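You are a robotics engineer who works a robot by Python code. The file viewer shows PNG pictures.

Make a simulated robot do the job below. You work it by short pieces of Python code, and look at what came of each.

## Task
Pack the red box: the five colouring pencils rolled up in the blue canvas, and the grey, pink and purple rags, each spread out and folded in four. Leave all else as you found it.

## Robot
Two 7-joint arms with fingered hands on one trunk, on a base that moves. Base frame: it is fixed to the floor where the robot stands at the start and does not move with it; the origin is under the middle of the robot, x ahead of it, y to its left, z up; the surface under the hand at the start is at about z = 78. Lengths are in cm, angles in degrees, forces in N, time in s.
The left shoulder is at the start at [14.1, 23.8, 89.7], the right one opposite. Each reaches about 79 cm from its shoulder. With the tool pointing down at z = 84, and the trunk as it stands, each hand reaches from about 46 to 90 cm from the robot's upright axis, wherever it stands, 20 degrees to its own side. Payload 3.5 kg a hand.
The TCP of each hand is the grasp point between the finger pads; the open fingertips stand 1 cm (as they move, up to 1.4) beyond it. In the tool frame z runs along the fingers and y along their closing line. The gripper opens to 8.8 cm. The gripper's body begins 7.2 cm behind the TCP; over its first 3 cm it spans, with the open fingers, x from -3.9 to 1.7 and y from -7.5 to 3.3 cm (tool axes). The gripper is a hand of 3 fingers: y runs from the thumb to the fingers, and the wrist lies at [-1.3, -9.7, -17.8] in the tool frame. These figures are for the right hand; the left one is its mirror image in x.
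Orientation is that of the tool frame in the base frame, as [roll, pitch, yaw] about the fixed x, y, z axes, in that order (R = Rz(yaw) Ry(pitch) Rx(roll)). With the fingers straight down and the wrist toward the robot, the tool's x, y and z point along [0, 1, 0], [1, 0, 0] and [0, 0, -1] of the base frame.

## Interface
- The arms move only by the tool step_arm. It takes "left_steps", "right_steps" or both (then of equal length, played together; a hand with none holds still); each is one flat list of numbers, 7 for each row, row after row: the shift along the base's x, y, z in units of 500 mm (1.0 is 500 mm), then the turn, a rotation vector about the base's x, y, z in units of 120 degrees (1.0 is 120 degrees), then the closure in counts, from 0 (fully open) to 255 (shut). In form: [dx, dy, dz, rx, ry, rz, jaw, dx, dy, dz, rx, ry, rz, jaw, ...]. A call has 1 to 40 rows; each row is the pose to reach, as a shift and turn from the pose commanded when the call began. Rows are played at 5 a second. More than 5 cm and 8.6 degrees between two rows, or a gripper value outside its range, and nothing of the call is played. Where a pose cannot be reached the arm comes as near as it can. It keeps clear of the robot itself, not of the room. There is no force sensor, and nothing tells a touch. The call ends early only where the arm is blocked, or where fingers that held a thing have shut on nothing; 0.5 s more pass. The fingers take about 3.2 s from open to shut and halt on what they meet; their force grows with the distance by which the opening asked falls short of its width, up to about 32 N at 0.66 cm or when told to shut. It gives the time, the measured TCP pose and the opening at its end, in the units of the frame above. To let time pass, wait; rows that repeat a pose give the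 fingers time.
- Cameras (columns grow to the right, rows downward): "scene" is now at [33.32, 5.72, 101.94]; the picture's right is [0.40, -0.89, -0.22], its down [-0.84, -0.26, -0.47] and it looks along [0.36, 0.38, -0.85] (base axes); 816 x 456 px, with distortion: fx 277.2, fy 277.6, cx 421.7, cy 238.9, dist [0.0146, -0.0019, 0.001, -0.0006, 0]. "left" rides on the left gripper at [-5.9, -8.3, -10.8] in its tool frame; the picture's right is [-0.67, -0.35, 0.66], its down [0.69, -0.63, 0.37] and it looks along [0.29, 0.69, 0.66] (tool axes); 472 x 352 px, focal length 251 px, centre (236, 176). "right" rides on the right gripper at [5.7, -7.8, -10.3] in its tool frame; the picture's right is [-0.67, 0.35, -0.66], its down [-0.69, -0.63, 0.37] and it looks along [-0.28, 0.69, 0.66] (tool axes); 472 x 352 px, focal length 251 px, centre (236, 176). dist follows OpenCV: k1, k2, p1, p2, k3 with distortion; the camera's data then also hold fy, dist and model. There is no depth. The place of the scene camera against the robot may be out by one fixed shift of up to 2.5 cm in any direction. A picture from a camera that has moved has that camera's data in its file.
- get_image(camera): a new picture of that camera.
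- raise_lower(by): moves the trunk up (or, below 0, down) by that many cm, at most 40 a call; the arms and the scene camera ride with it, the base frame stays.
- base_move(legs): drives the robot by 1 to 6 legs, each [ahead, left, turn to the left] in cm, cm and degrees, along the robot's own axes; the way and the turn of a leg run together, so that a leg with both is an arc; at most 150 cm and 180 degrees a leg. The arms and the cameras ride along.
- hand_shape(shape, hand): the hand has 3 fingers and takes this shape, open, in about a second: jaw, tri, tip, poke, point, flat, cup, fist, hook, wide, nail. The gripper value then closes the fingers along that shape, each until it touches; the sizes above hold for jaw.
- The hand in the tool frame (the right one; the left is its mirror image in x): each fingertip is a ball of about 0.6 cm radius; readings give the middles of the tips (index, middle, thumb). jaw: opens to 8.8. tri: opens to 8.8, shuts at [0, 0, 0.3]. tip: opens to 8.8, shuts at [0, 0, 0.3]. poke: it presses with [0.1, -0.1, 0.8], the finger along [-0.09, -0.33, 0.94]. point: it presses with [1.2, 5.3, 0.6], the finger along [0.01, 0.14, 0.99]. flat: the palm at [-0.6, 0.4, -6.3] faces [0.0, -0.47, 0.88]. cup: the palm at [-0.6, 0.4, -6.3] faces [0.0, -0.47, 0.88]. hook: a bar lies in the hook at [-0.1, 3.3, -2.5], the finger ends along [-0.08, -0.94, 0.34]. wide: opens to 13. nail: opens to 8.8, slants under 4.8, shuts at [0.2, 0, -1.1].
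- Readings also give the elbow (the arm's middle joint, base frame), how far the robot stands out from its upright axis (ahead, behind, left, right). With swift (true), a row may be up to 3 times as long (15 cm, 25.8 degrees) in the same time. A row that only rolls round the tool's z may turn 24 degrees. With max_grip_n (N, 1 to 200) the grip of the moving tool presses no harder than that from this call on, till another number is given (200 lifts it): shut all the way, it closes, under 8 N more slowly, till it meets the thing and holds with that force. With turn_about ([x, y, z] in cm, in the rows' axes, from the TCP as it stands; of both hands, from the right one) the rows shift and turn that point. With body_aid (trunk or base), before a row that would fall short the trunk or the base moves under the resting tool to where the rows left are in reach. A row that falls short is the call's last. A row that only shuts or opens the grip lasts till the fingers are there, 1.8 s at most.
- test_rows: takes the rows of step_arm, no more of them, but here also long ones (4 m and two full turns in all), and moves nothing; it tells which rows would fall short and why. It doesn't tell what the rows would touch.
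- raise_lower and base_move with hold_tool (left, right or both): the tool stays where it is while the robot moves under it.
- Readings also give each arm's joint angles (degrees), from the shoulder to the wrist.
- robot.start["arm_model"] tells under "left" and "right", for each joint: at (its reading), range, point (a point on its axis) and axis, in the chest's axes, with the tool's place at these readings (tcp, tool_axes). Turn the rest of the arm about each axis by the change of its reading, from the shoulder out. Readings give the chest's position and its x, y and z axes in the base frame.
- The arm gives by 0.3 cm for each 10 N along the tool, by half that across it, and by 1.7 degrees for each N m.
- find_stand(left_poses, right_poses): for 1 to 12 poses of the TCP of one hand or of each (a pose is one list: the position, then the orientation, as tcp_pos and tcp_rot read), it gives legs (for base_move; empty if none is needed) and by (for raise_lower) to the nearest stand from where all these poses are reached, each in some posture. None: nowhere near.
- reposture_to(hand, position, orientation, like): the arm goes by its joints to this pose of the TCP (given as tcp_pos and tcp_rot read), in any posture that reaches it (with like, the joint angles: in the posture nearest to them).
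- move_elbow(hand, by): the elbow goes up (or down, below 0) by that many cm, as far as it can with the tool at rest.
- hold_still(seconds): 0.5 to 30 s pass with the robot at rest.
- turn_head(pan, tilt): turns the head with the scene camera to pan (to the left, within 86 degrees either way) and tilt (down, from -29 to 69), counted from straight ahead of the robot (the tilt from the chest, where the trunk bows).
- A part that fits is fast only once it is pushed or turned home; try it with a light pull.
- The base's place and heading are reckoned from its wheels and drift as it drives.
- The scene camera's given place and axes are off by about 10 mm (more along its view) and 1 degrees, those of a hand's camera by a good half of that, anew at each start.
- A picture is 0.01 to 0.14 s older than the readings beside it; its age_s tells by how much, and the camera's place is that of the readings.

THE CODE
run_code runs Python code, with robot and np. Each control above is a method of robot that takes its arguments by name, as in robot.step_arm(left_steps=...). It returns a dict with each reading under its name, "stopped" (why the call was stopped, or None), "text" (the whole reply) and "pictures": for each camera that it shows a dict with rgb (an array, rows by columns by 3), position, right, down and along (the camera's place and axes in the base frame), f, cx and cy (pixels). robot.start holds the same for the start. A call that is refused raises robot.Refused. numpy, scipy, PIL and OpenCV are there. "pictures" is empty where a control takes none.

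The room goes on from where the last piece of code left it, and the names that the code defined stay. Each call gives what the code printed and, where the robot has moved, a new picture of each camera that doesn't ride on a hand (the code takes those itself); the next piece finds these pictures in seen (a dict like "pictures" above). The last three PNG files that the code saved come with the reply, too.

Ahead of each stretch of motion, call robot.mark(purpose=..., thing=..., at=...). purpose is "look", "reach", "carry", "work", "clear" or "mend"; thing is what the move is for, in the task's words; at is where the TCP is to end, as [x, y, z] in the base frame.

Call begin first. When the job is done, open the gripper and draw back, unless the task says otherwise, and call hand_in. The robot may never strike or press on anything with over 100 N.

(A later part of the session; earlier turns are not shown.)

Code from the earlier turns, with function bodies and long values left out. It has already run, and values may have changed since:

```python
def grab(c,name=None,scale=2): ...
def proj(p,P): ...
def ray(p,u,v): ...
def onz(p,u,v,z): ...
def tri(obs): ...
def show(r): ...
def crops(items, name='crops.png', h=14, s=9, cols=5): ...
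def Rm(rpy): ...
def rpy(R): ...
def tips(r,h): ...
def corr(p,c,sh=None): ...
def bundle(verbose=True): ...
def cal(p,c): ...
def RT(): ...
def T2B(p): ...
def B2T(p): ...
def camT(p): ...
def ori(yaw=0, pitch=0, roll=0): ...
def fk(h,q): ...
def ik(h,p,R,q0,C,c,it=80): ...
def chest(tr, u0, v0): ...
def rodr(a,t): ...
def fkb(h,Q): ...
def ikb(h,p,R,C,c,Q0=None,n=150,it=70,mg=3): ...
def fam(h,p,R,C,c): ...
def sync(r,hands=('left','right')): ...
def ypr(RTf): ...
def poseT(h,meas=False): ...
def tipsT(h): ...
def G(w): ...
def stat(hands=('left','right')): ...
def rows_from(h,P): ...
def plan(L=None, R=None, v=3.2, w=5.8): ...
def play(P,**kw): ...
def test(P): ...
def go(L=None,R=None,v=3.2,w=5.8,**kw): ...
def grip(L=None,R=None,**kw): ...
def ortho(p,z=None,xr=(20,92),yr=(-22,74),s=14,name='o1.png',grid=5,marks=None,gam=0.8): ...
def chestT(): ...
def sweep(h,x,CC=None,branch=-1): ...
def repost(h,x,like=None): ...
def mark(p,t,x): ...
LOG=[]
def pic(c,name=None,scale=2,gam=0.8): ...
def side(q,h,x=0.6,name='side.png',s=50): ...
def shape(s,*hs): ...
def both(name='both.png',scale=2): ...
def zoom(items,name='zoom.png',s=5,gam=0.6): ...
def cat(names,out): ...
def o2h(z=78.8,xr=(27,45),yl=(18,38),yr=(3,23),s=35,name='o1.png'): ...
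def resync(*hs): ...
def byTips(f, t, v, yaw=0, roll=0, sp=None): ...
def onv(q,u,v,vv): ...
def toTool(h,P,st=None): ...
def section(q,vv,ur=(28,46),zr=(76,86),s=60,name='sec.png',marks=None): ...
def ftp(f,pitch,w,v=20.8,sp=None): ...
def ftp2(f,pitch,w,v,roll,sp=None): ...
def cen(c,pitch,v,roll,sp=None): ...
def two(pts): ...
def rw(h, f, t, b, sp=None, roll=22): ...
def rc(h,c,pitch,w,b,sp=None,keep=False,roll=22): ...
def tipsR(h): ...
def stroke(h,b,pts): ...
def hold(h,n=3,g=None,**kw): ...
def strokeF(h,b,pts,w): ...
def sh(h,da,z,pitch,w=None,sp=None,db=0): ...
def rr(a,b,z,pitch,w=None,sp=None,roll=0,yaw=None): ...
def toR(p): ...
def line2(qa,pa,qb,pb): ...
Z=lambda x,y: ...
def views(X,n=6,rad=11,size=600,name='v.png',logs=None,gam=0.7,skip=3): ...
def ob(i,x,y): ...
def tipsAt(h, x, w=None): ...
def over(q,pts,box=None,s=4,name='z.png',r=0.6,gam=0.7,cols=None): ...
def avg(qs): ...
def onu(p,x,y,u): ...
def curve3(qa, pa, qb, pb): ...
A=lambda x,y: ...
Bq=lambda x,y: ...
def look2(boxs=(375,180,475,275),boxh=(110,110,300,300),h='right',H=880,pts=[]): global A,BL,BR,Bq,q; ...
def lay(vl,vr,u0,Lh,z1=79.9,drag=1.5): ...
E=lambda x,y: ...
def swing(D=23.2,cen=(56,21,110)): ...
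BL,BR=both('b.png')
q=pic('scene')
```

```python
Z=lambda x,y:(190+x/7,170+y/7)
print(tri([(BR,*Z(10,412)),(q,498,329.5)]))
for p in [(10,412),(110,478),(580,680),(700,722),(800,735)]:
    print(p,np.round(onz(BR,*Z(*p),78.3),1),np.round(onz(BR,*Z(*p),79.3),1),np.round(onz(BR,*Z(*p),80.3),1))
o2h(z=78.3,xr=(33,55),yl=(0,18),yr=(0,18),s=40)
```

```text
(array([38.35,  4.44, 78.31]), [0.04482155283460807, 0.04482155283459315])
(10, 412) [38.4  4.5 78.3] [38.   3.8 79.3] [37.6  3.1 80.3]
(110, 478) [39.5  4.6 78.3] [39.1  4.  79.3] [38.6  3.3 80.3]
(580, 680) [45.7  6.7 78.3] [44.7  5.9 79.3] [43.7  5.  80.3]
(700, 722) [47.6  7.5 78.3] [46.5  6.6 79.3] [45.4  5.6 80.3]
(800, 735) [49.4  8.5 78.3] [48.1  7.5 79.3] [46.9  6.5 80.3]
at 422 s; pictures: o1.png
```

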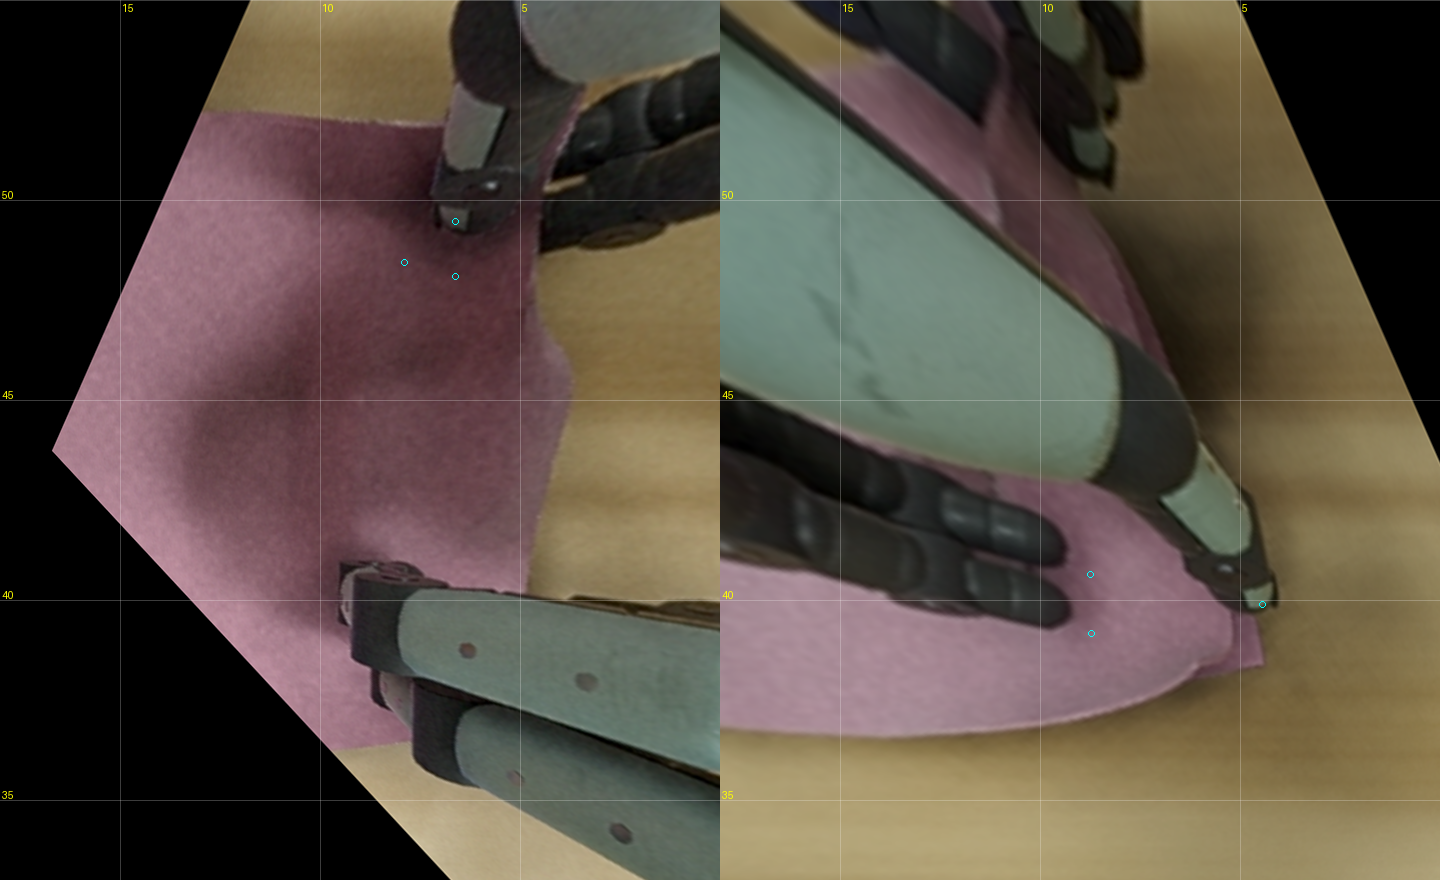

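```python
P=plan([(48.5,7.4,82.6,-90,-1.6,0,None,1.0)],[(40.9,5.5,79.75,90,18,0,3.2,1.0)]);t=test(P);print(t[:300])
if t.startswith('every'):
    play(P);stat();print(tipsT('left'),tipsT('right'))
    BL,BR=both('b.png');zoom([(BR,(170,150,370,330))],'z.png',s=6)
    q=pic('scene');zoom([(q,(440,250,520,350))],'z2.png',s=10)
```

```text
every row is in reach
left fingertips at the last pose, as now bent (base frame): [[45.6, 16.4, 82.3], [46.9, 16.6, 82.3], [45.7, 17.7, 82.6]]
right fingertips at the last pose, as now bent (base frame): [[37.9, 15.9, 80.2], [39.3, 16.2, 80.2], [39.3, 12.0, 78.9]]
left meas [ 48.55   7.47  82.59 -90.1   -1.6   -0.1 ] cmd [ 48.5   7.4  82.6 -90.   -1.6   0. ] w 0.9 q [ 73.   4. -38.  54.  91. -87. -19.] elb [29. 37. 99.]
right meas [40.88  5.47 79.79 89.74 18.    0.21] cmd [40.9   5.5  79.75 90.   18.    0.  ] w 3.24 q [ 51.  61. -56.  96. 136. -56. -57.] elb [ 20. -26. 101.]
t 423.0 trunk [-19.4, 26.0] stopped None
[[48.09  6.49 82.29]
 [49.47  6.5  82.27]
 [48.44  7.77 82.61]] [[40.32  7.58 80.13]
 [41.79  7.6  80.2 ]
 [41.01  3.47 78.98]]
at 423 s; pictures: scene, b.png, z.png, z2.png
```

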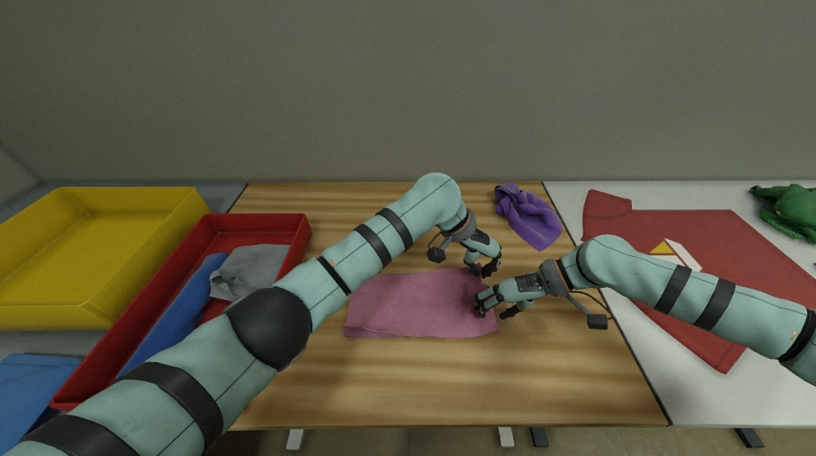

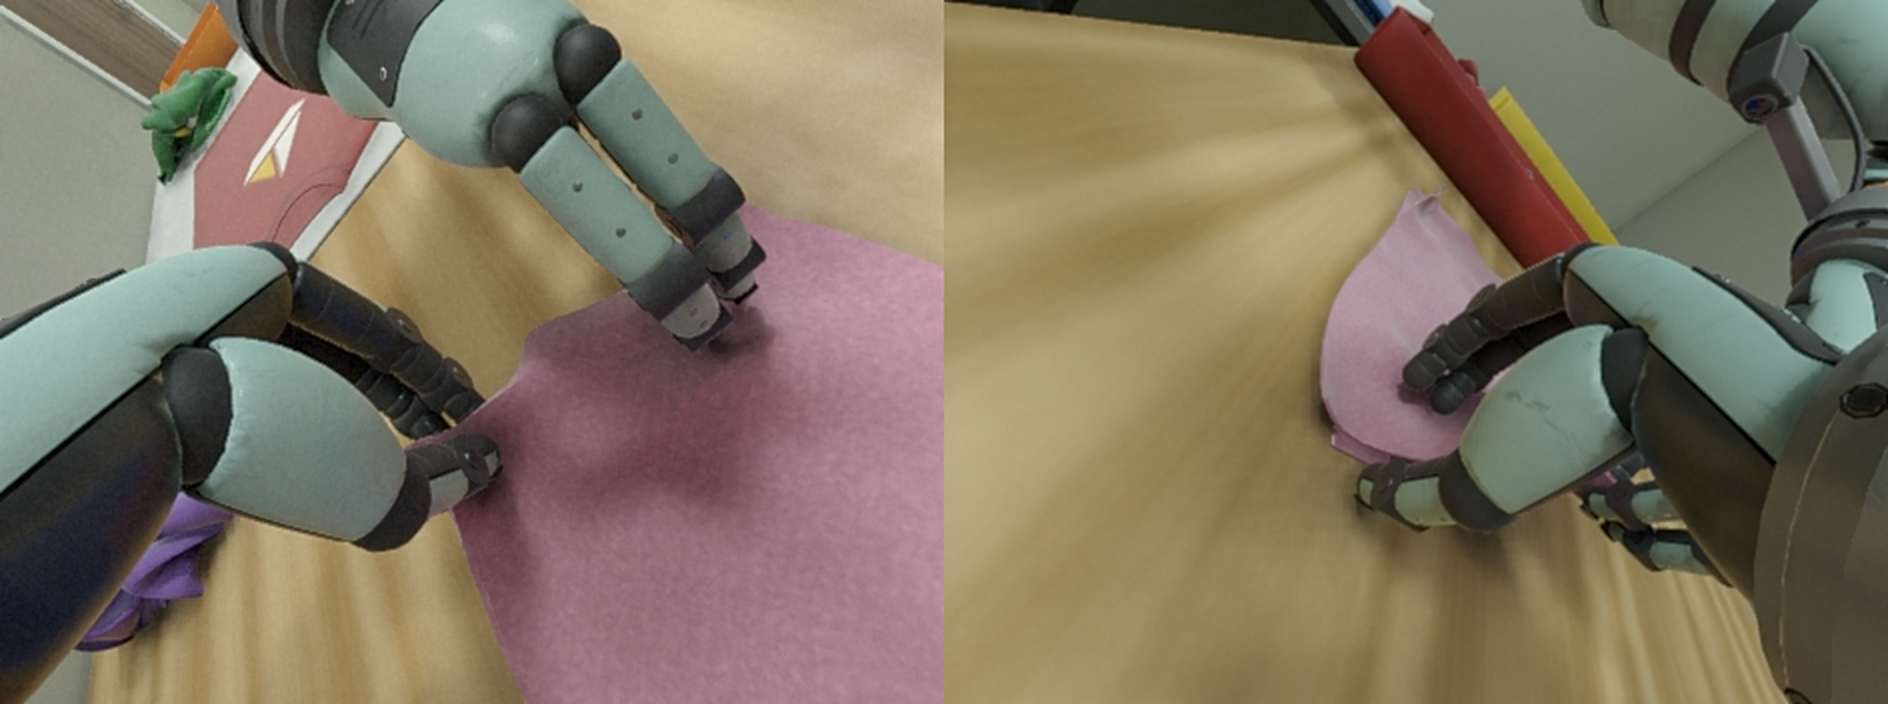

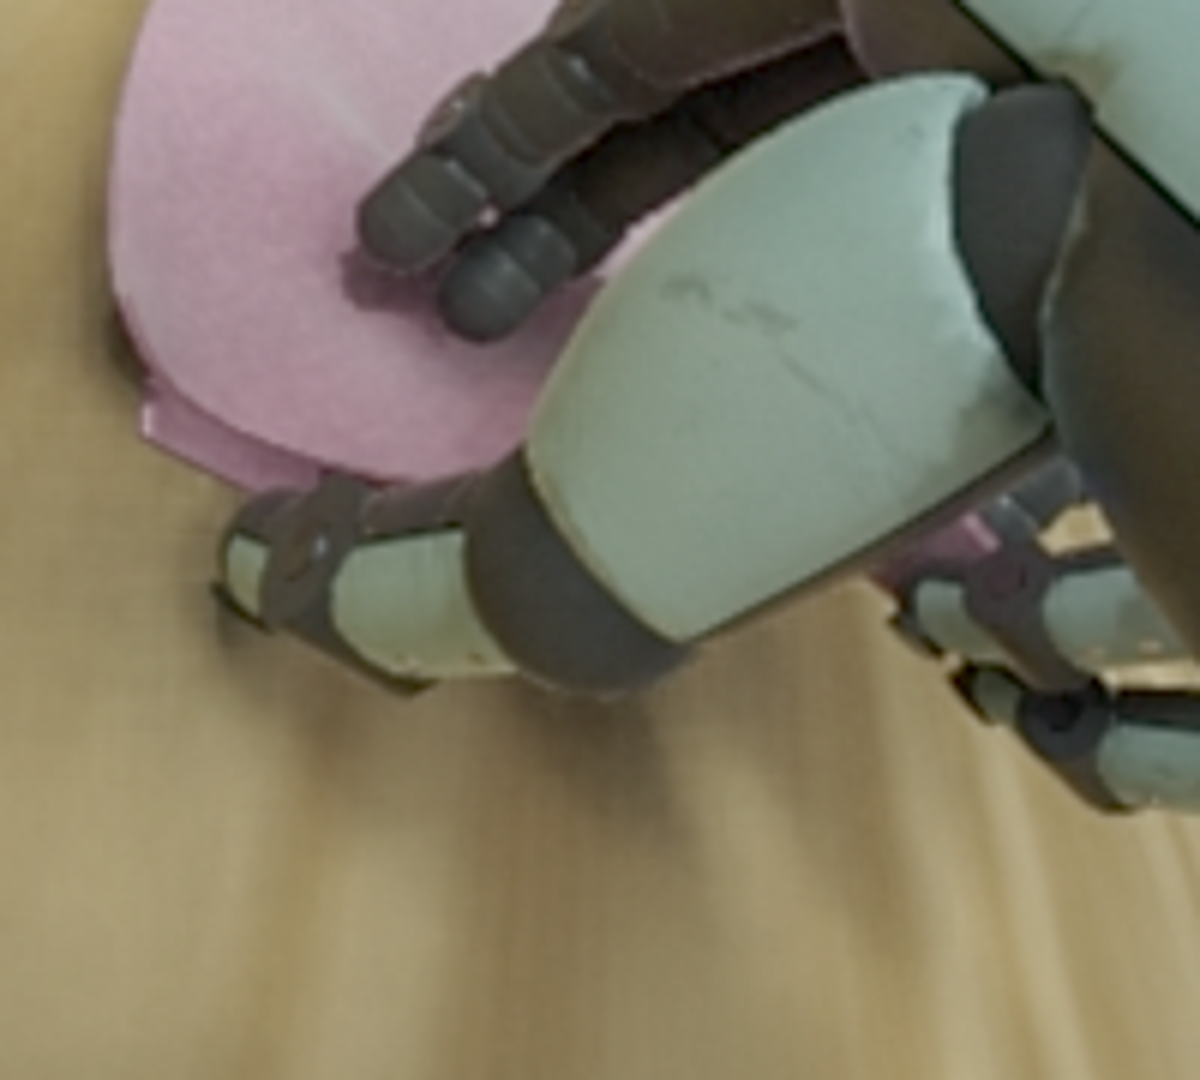

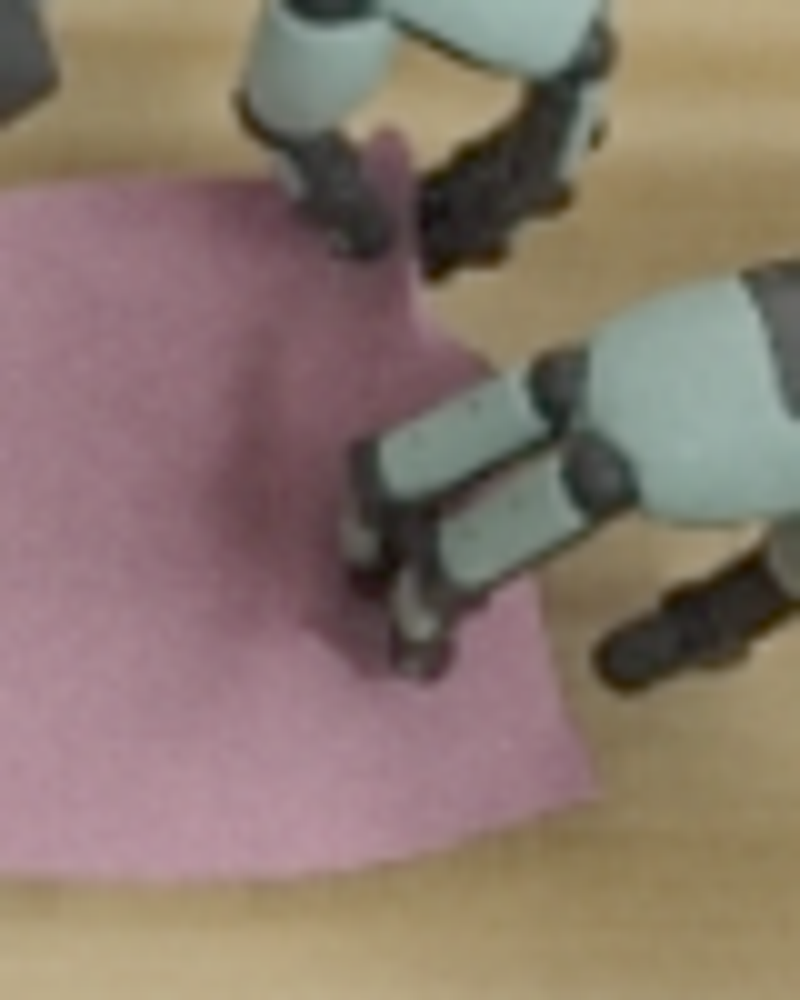

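```python
P=plan([(48.5,7.4,84.0,-90,-1.6,0,None,1.0),(48.5,7.4,84.3,-90,-1.6,0,None,1.0)],[(41.4,5.5,79.7,90,26,0,3.2,0.8),(41.4,7.4,79.68,90,26,0,3.2,0.6)]);t=test(P);print(t[:300])
if t.startswith('every'):
    play(P);stat();print(tipsT('left'),tipsT('right'))
    BL,BR=both('b.png');zoom([(BR,(170,150,370,330))],'z.png',s=6)
    q=pic('scene');zoom([(q,(440,250,520,350))],'z2.png',s=10)
```

```text
every row is in reach
left fingertips at the last pose, as now bent (base frame): [[45.6, 16.4, 84.0], [46.9, 16.6, 84.0], [45.7, 17.7, 84.3]]
right fingertips at the last pose, as now bent (base frame): [[38.0, 17.7, 80.4], [39.4, 18.1, 80.4], [39.4, 14.0, 78.6]]
left meas [ 48.44   7.38  84.28 -90.1   -1.6   -0.1 ] cmd [ 48.5   7.4  84.3 -90.   -1.6   0. ] w 0.9 q [ 74.   4. -37.  55.  92. -88. -17.] elb [29. 37. 99.]
right meas [41.45  7.27 80.04 89.85 26.2  -0.11] cmd [41.4   7.4  79.68 90.   26.    0.  ] w 3.12 q [ 47.  56. -51.  92. 143. -57. -65.] elb [ 19. -25.  98.]
t 424.5 trunk [-19.4, 26.0] stopped None
[[47.98  6.4  83.98]
 [49.36  6.42 83.96]
 [48.33  7.68 84.3 ]] [[40.89  9.31 80.67]
 [42.36  9.31 80.76]
 [41.42  5.43 78.81]]
at 424 s; pictures: scene, b.png, z.png, z2.png
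```

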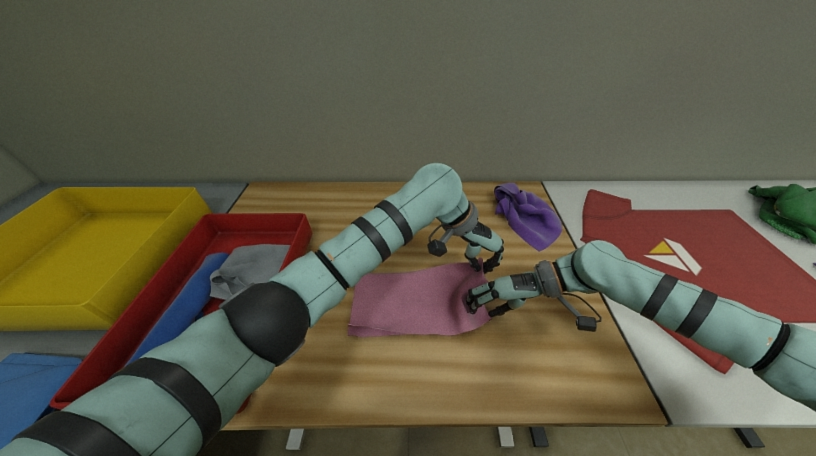

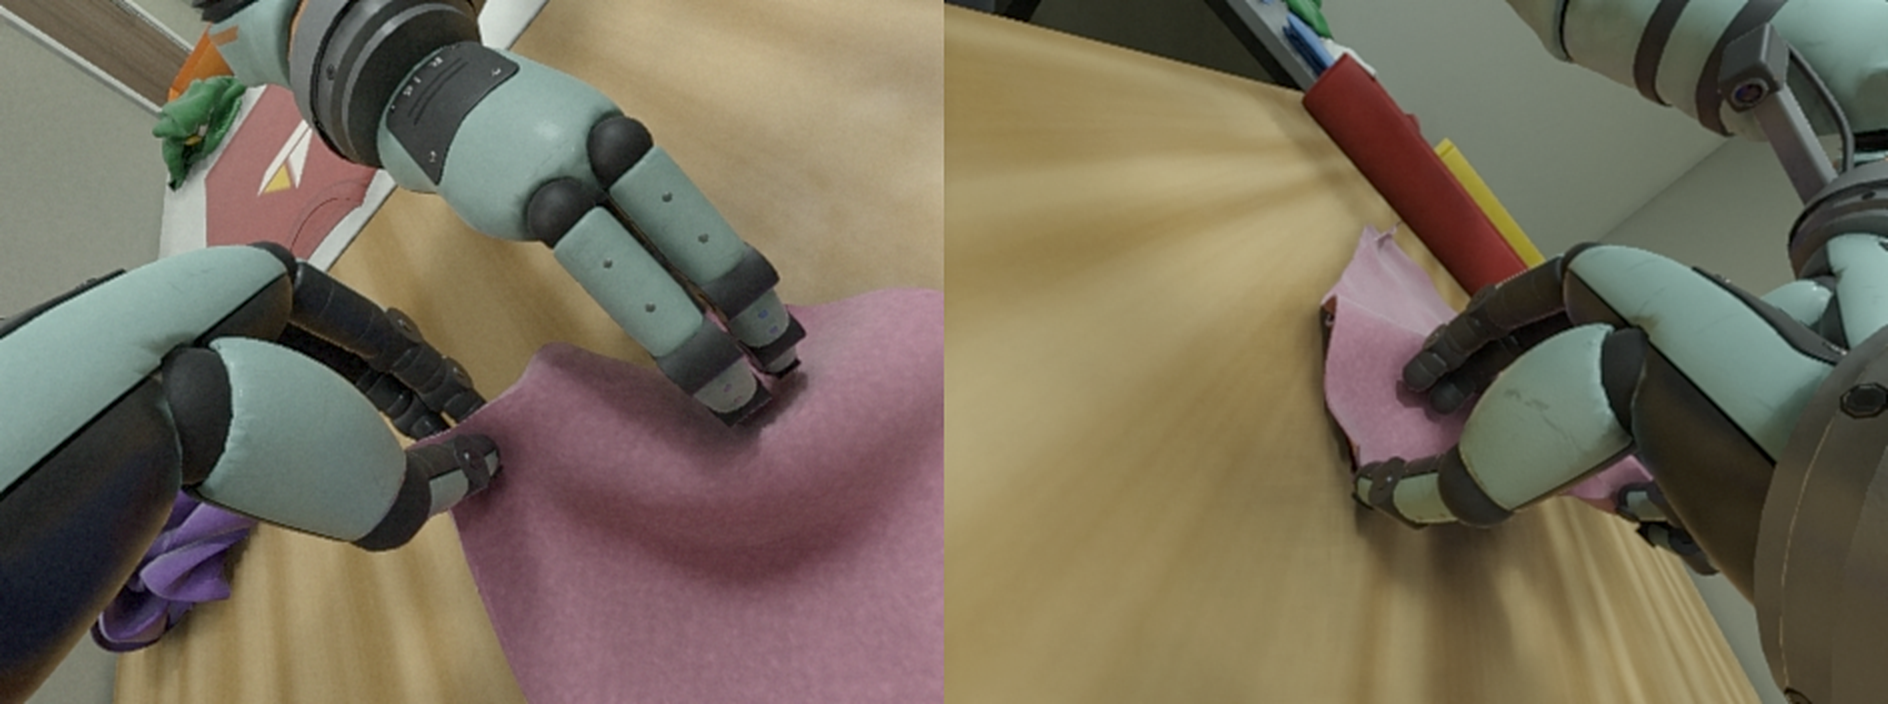

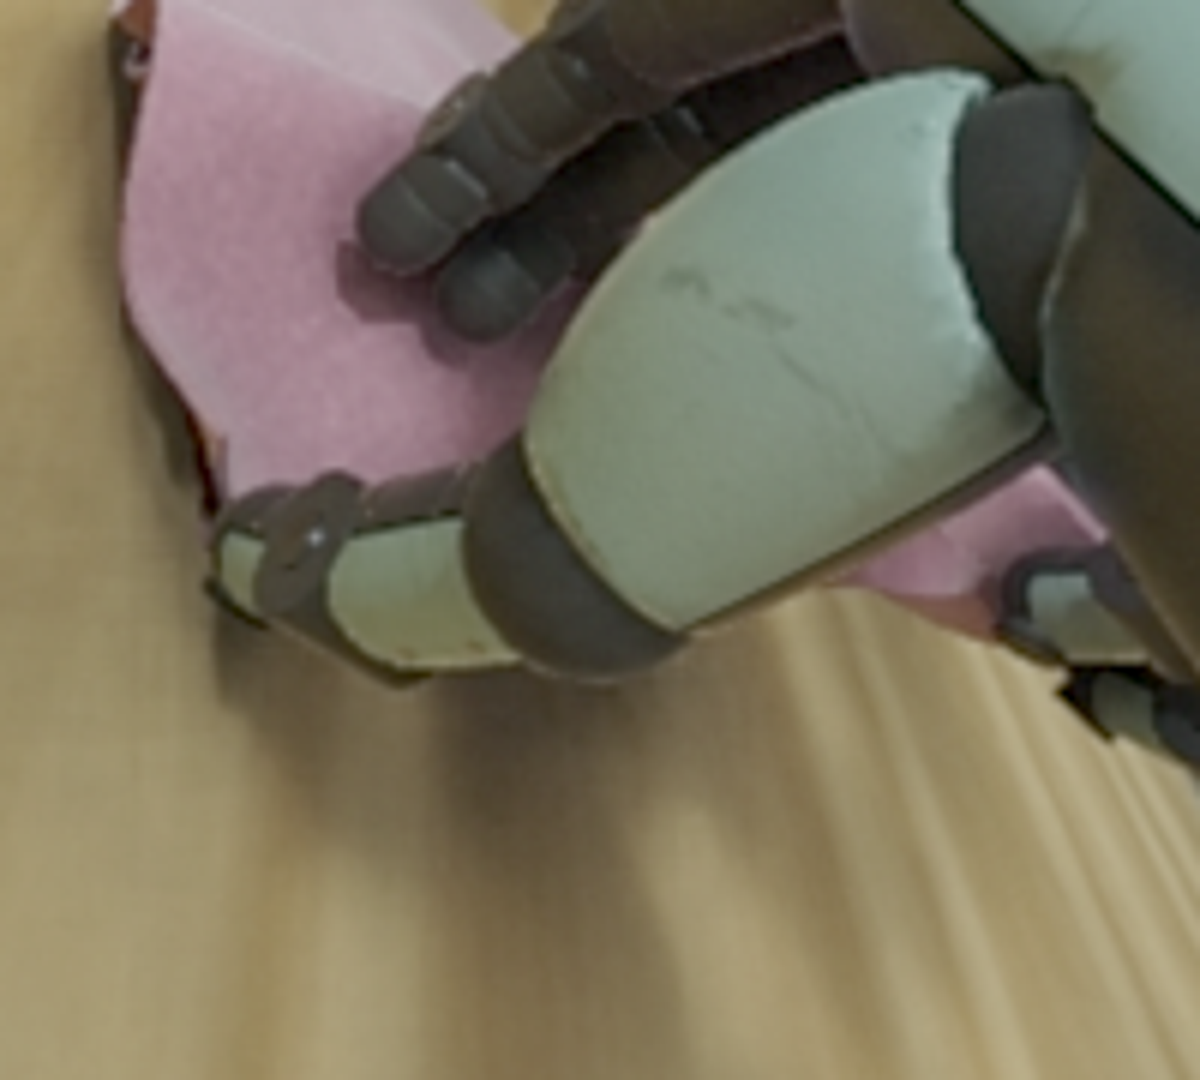

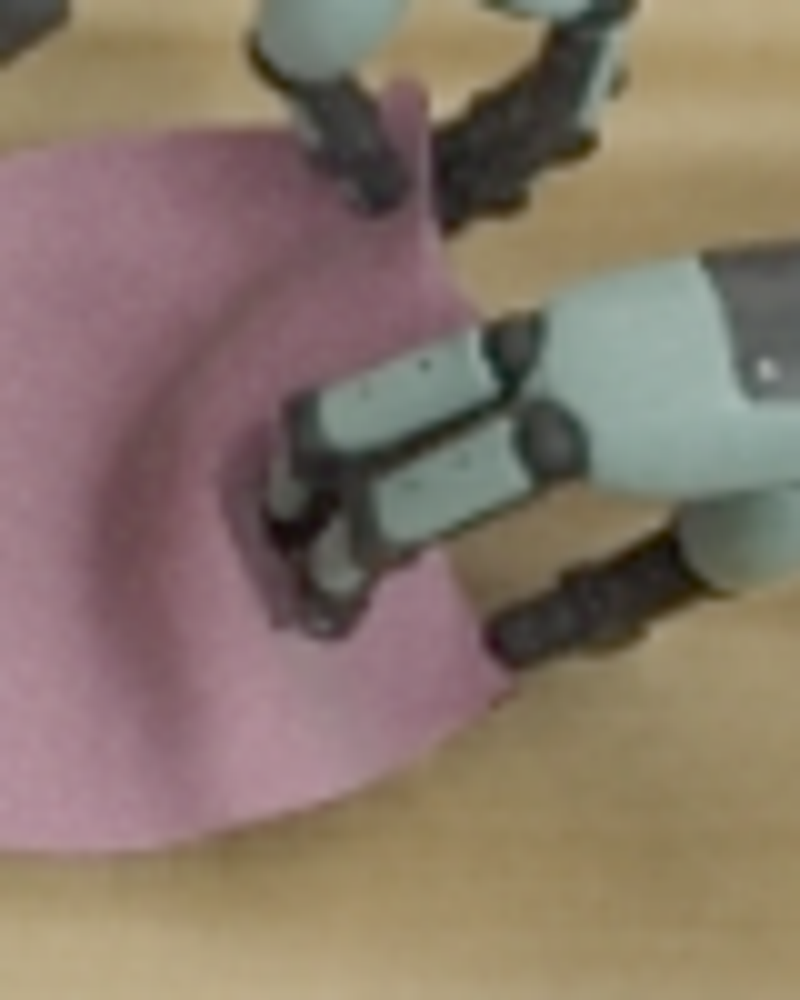

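```python
go(R=[(41.9,7.45,79.15,90,7,0,3.1,0.6),(41.9,8.05,79.12,90,10,0,1.8,0.3)])
stat(['right']);print(tipsT('right'))
BL,BR=both('b.png');zoom([(BR,(170,150,370,330))],'z.png',s=6)
q=pic('scene');zoom([(q,(440,250,520,350))],'z2.png',s=10)
```

```text
right meas [41.84  8.01 79.16 90.04 10.   -0.2 ] cmd [41.9   8.05 79.12 90.   10.    0.  ] w 1.76 q [ 60.  58. -64.  96. 126. -53. -46.] elb [ 23. -24. 102.]
t 426.1 trunk [-19.4, 26.0] stopped None
[[41.29  9.04 79.2 ]
 [42.74  9.04 79.42]
 [41.73  7.96 79.42]]
at 426 s; pictures: scene, b.png, z.png, z2.png
```

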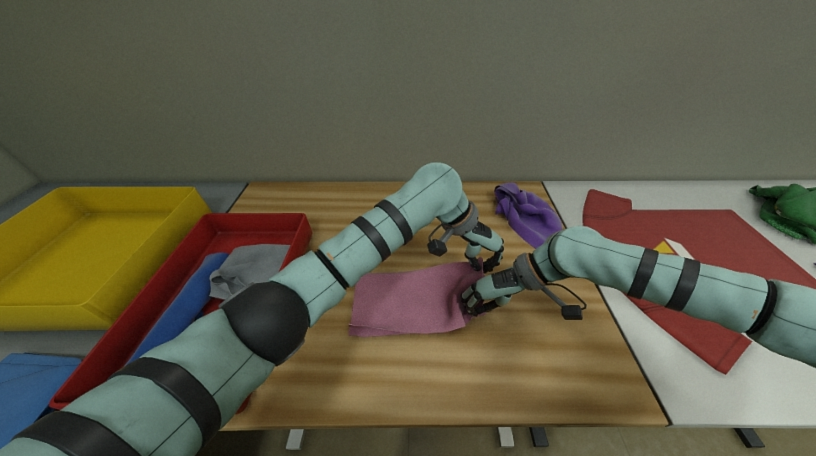

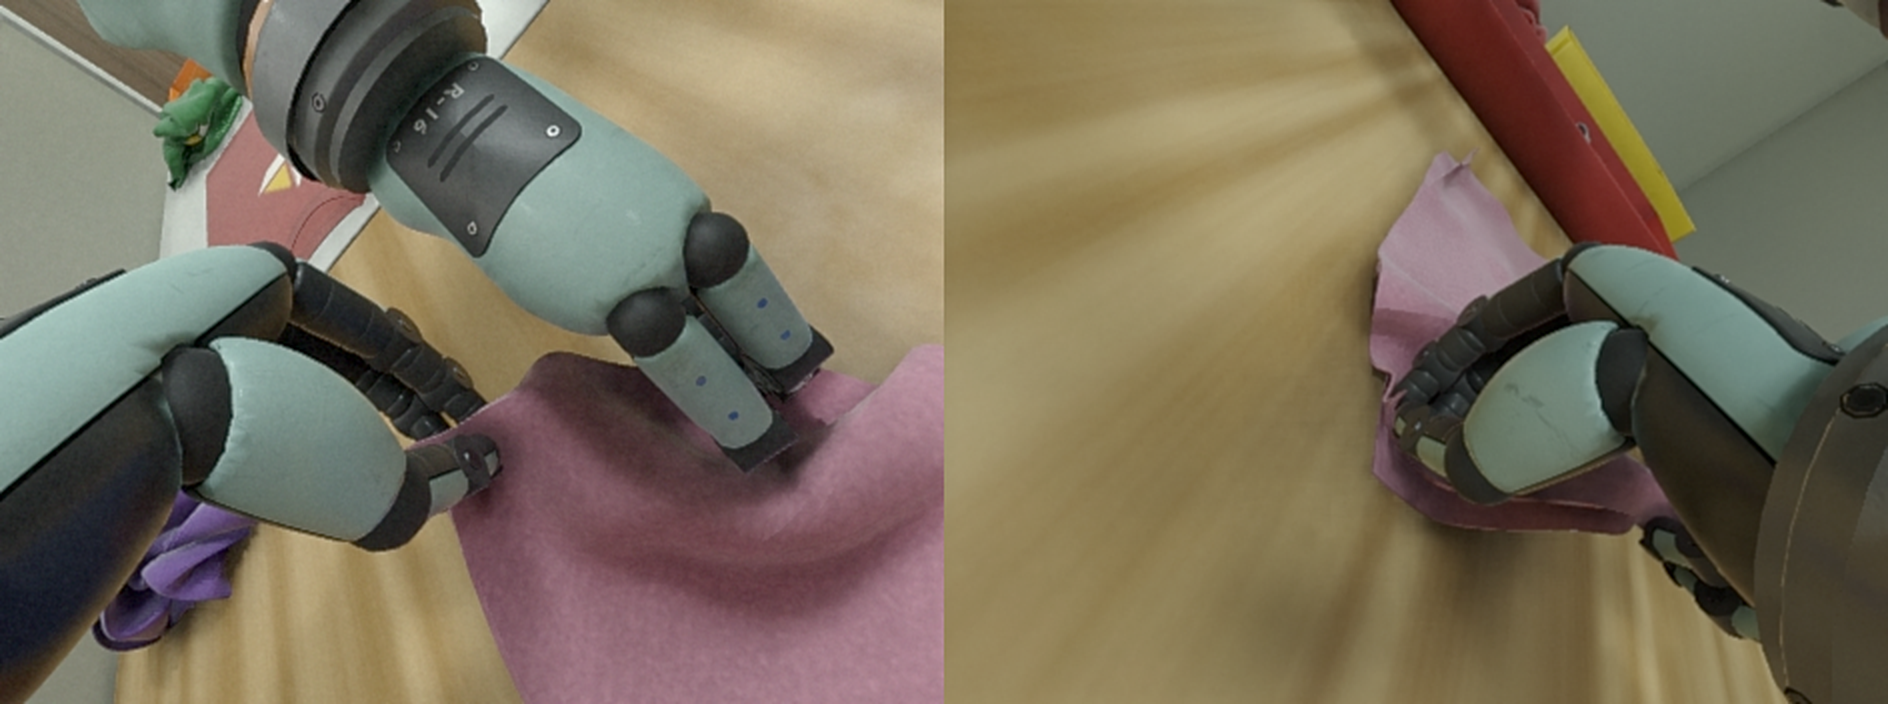

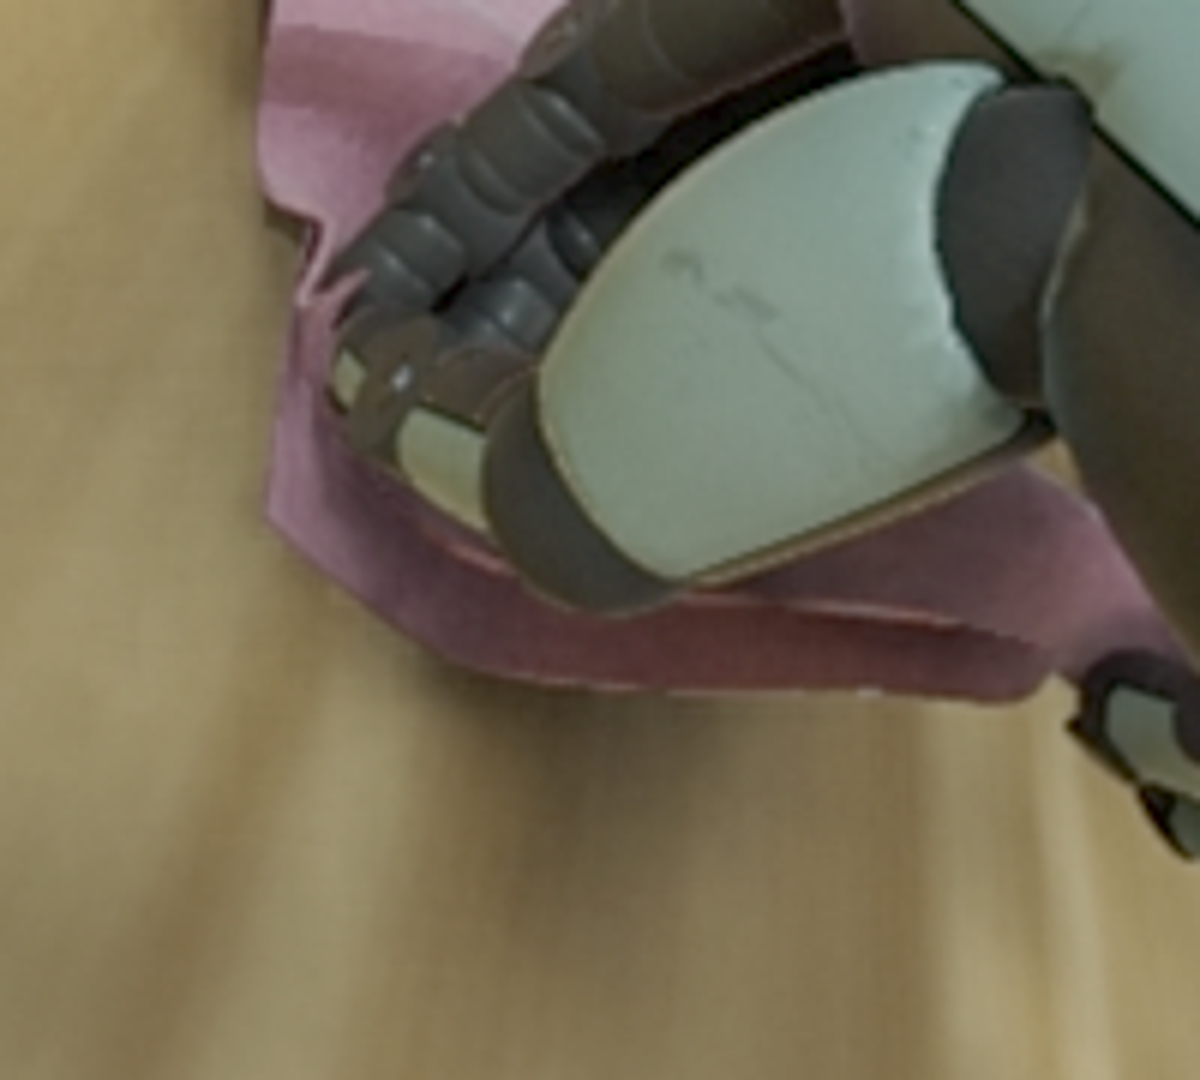

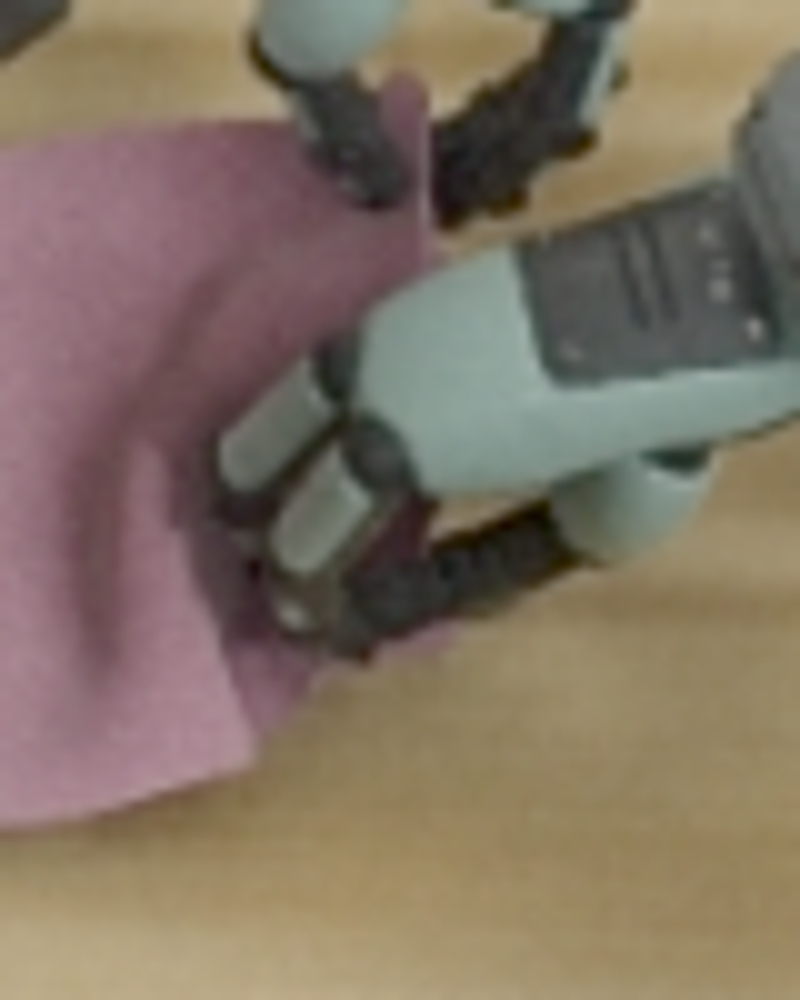

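```python
P=plan([(48.6,7.4,84.8,-90,-1.6,0,None,1.0),(48.8,7.4,85.3,-90,-1.6,0,None,1.0)],[(41.9,7.4,80.1,90,14,0,3.0,0.8),(42.4,4.6,80.5,90,32,0,3.6,1.2)]);t=test(P);print(t[:300])
if t.startswith('every'):
    play(P);stat();print(tipsT('left'),tipsT('right'))
    BL,BR=both('b.png');zoom([(BR,(170,150,400,330))],'z.png',s=6)
    q=pic('scene');zoom([(q,(440,250,520,350))],'z2.png',s=10)
```

```text
every row is in reach
left fingertips at the last pose, as now bent (base frame): [[45.9, 16.4, 85.0], [47.2, 16.7, 85.0], [46.0, 17.8, 85.3]]
right fingertips at the last pose, as now bent (base frame): [[39.8, 14.0, 81.0], [41.2, 14.3, 81.0], [40.4, 13.2, 80.8]]
left meas [ 48.83   7.44  85.28 -90.1   -1.6   -0.1 ] cmd [ 48.8   7.4  85.3 -90.   -1.6   0. ] w 0.9 q [ 76.   4. -37.  55.  93. -90. -16.] elb [ 29.  37. 100.]
right meas [42.41  4.55 80.54 90.19 32.4  -0.36] cmd [42.4  4.6 80.5 90.  32.   0. ] w 3.59 q [ 43.  55. -44.  86. 153. -66. -71.] elb [ 18. -26.  97.]
t 427.9 trunk [-19.4, 26.0] stopped None
[[48.37  6.46 84.98]
 [49.75  6.48 84.96]
 [48.72  7.74 85.3 ]] [[41.95  6.73 81.62]
 [43.23  6.75 81.62]
 [42.34  2.6  79.1 ]]
at 428 s; pictures: scene, b.png, z.png, z2.png
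```

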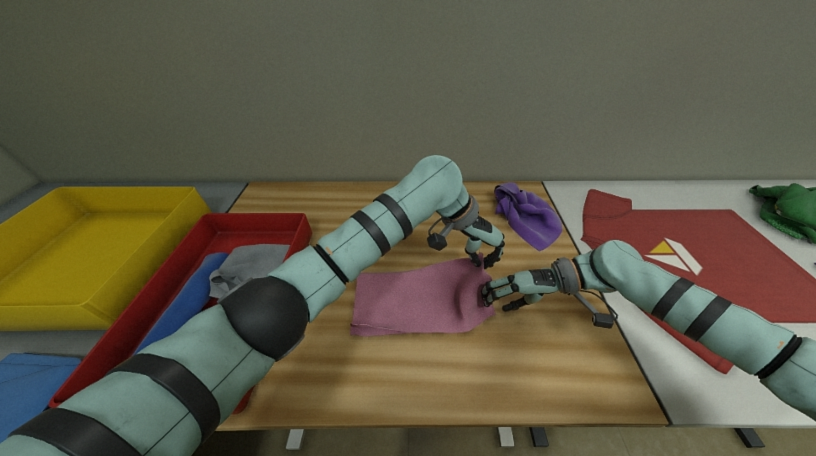

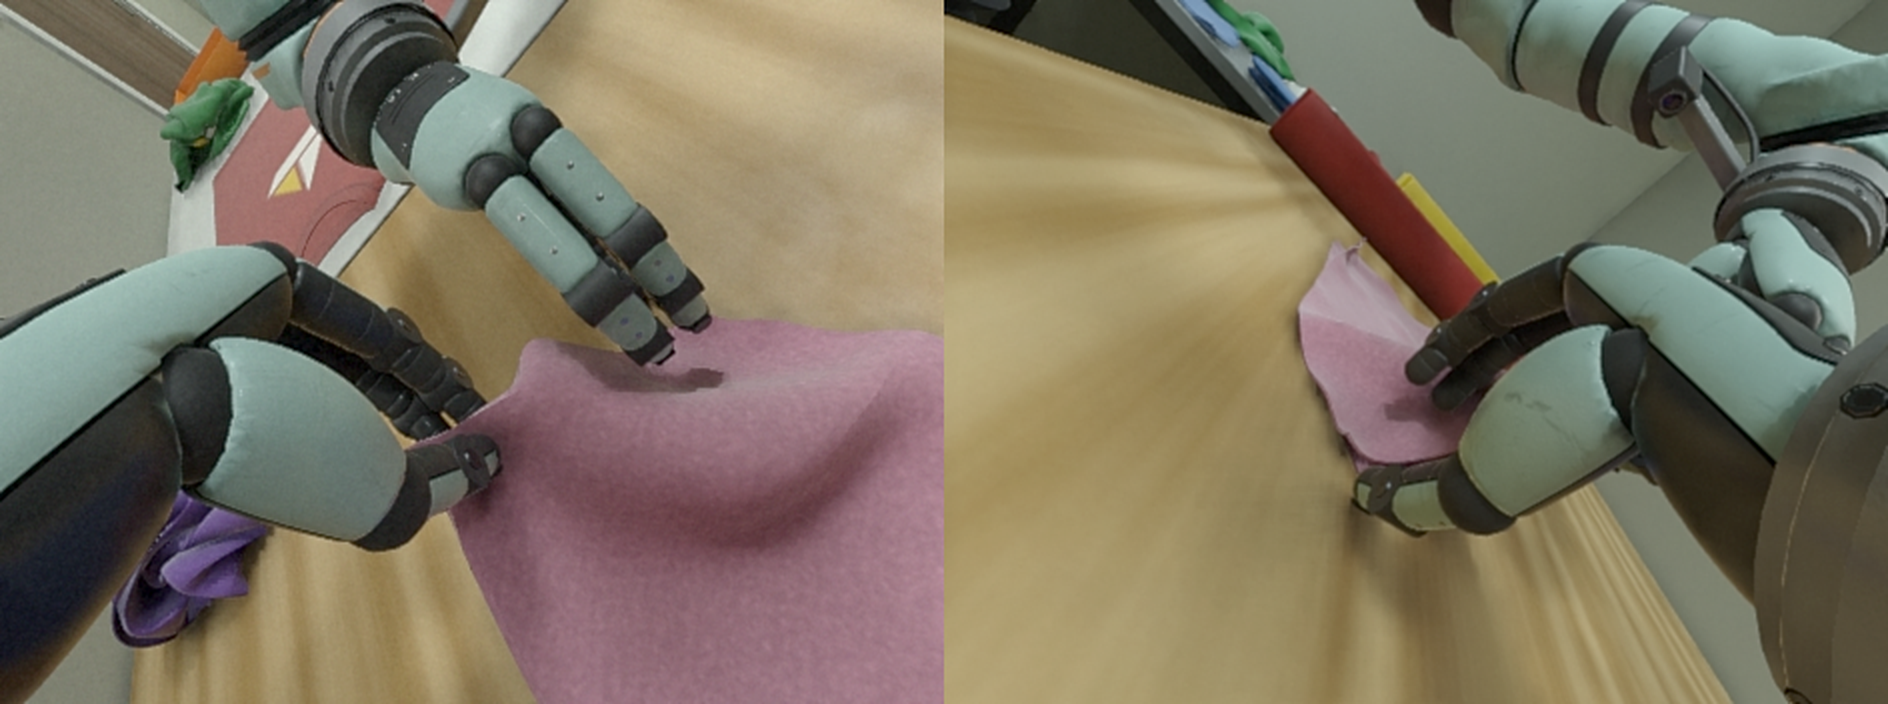

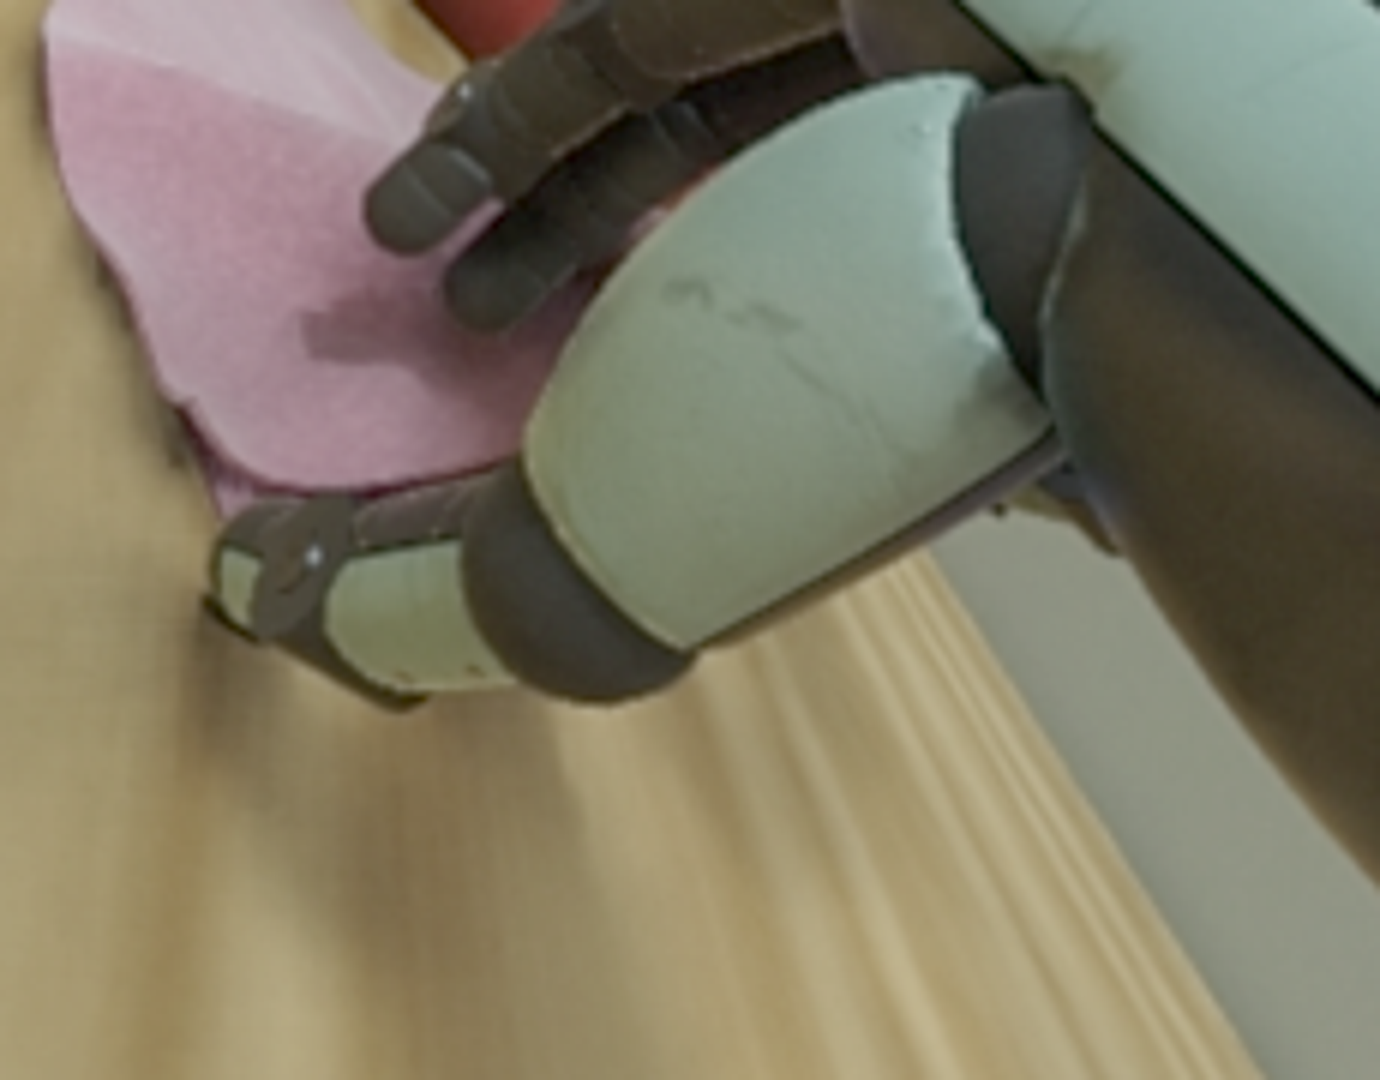

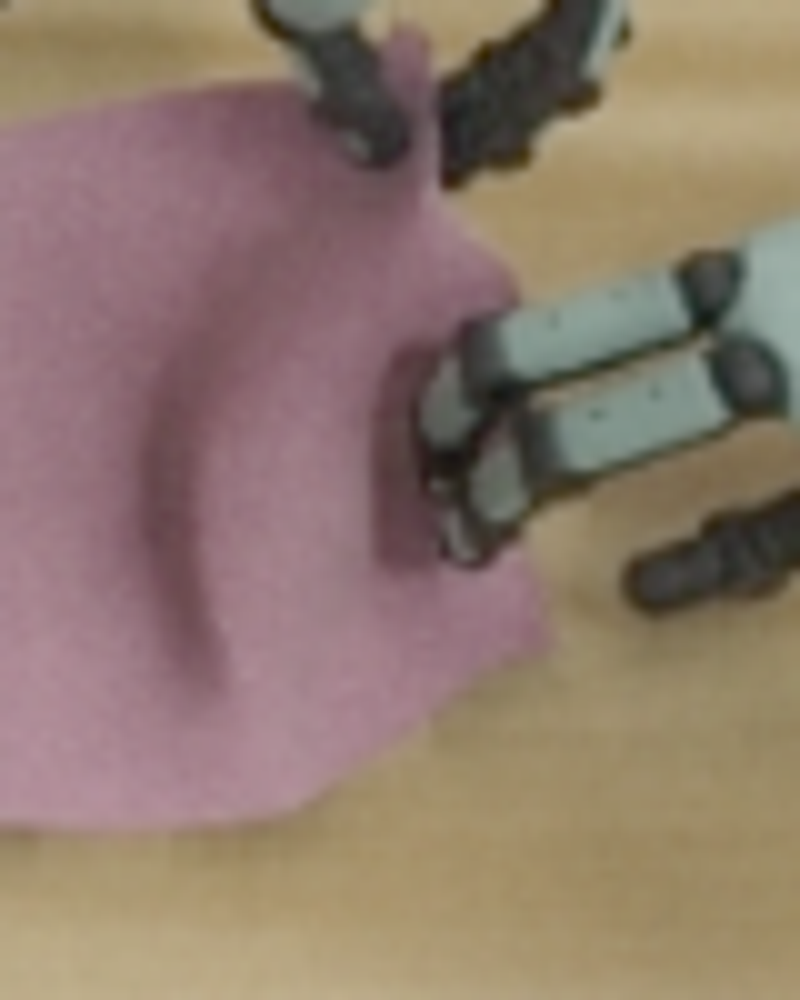

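```python
print('bulge',tri([(q,492,278.5),(BL,265,171)]))
print('corner',onz(q,495,315,78.3))
for p in [(549,635),(540,600),(528,560)]:
    print([np.round(onz(q,440+p[0]/10,250+p[1]/10,z),1) for z in (78.3,79.3,80.3)])
for p in [(540,338),(600,350),(640,352),(720,320)]:
    print(p,[np.round(onz(BL,p[0]/2,p[1]/2,z),1) for z in (78.3,79.3,80.3,81.3,82.3)])
for p in [(200,440),(260,482),(340,490),(440,480),(515,462)]:
    print(p,[np.round(onz(BR,170+p[0]/6,150+p[1]/6,z),1) for z in (78.5,79.3,80.3,81.3)])
zoom([(BL,(230,130,400,220))],'z.png',s=8)
```

```text
bulge (array([45.84,  5.24, 84.22]), [0.05545897789801148, 0.055458977898001194])
corner [41.28  4.43 78.3 ]
[array([41.6,  4.4, 78.3]), array([41.1,  4.7, 79.3]), array([40.5,  5. , 80.3])]
[array([42.4,  4.4, 78.3]), array([41.8,  4.7, 79.3]), array([41.2,  5. , 80.3])]
[array([43.3,  4.5, 78.3]), array([42.7,  4.8, 79.3]), array([42.1,  5.1, 80.3])]
(540, 338) [array([46.9,  0.3, 78.3]), array([46.6,  1.2, 79.3]), array([46.4,  2. , 80.3]), array([46.2,  2.9, 81.3]), array([46. ,  3.7, 82.3])]
(600, 350) [array([45.1,  3.1, 78.3]), array([45. ,  3.8, 79.3]), array([44.9,  4.5, 80.3]), array([44.7,  5.2, 81.3]), array([44.6,  5.9, 82.3])]
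(640, 352) [array([44. ,  4.5, 78.3]), array([43.9,  5.1, 79.3]), array([43.8,  5.7, 80.3]), array([43.8,  6.3, 81.3]), array([43.7,  7. , 82.3])]
(720, 320) [array([41.1,  5.7, 78.3]), array([41.2,  6.3, 79.3]), array([41.3,  6.8, 80.3]), array([41.4,  7.4, 81.3]), array([41.5,  7.9, 82.3])]
(200, 440) [array([41.8,  4.7, 78.5]), array([41.1,  2.9, 79.3]), array([40.3,  0.8, 80.3]), array([39.5, -1.3, 81.3])]
(260, 482) [array([42.7,  4.9, 78.5]), array([42. ,  3.2, 79.3]), array([41. ,  1. , 80.3]), array([40.1, -1.2, 81.3])]
(340, 490) [array([44.1,  6.3, 78.5]), array([43.2,  4.4, 79.3]), array([42. ,  2. , 80.3]), array([40.9, -0.4, 81.3])]
(440, 480) [array([46.4,  9.2, 78.5]), array([45.2,  6.9, 79.3]), array([43.7,  4.1, 80.3]), array([42.2,  1.3, 81.3])]
(515, 462) [array([48.8, 12.5, 78.5]), array([47.3,  9.8, 79.3]), array([45.5,  6.6, 80.3]), array([43.6,  3.3, 81.3])]
at 428 s; pictures: z.png
```

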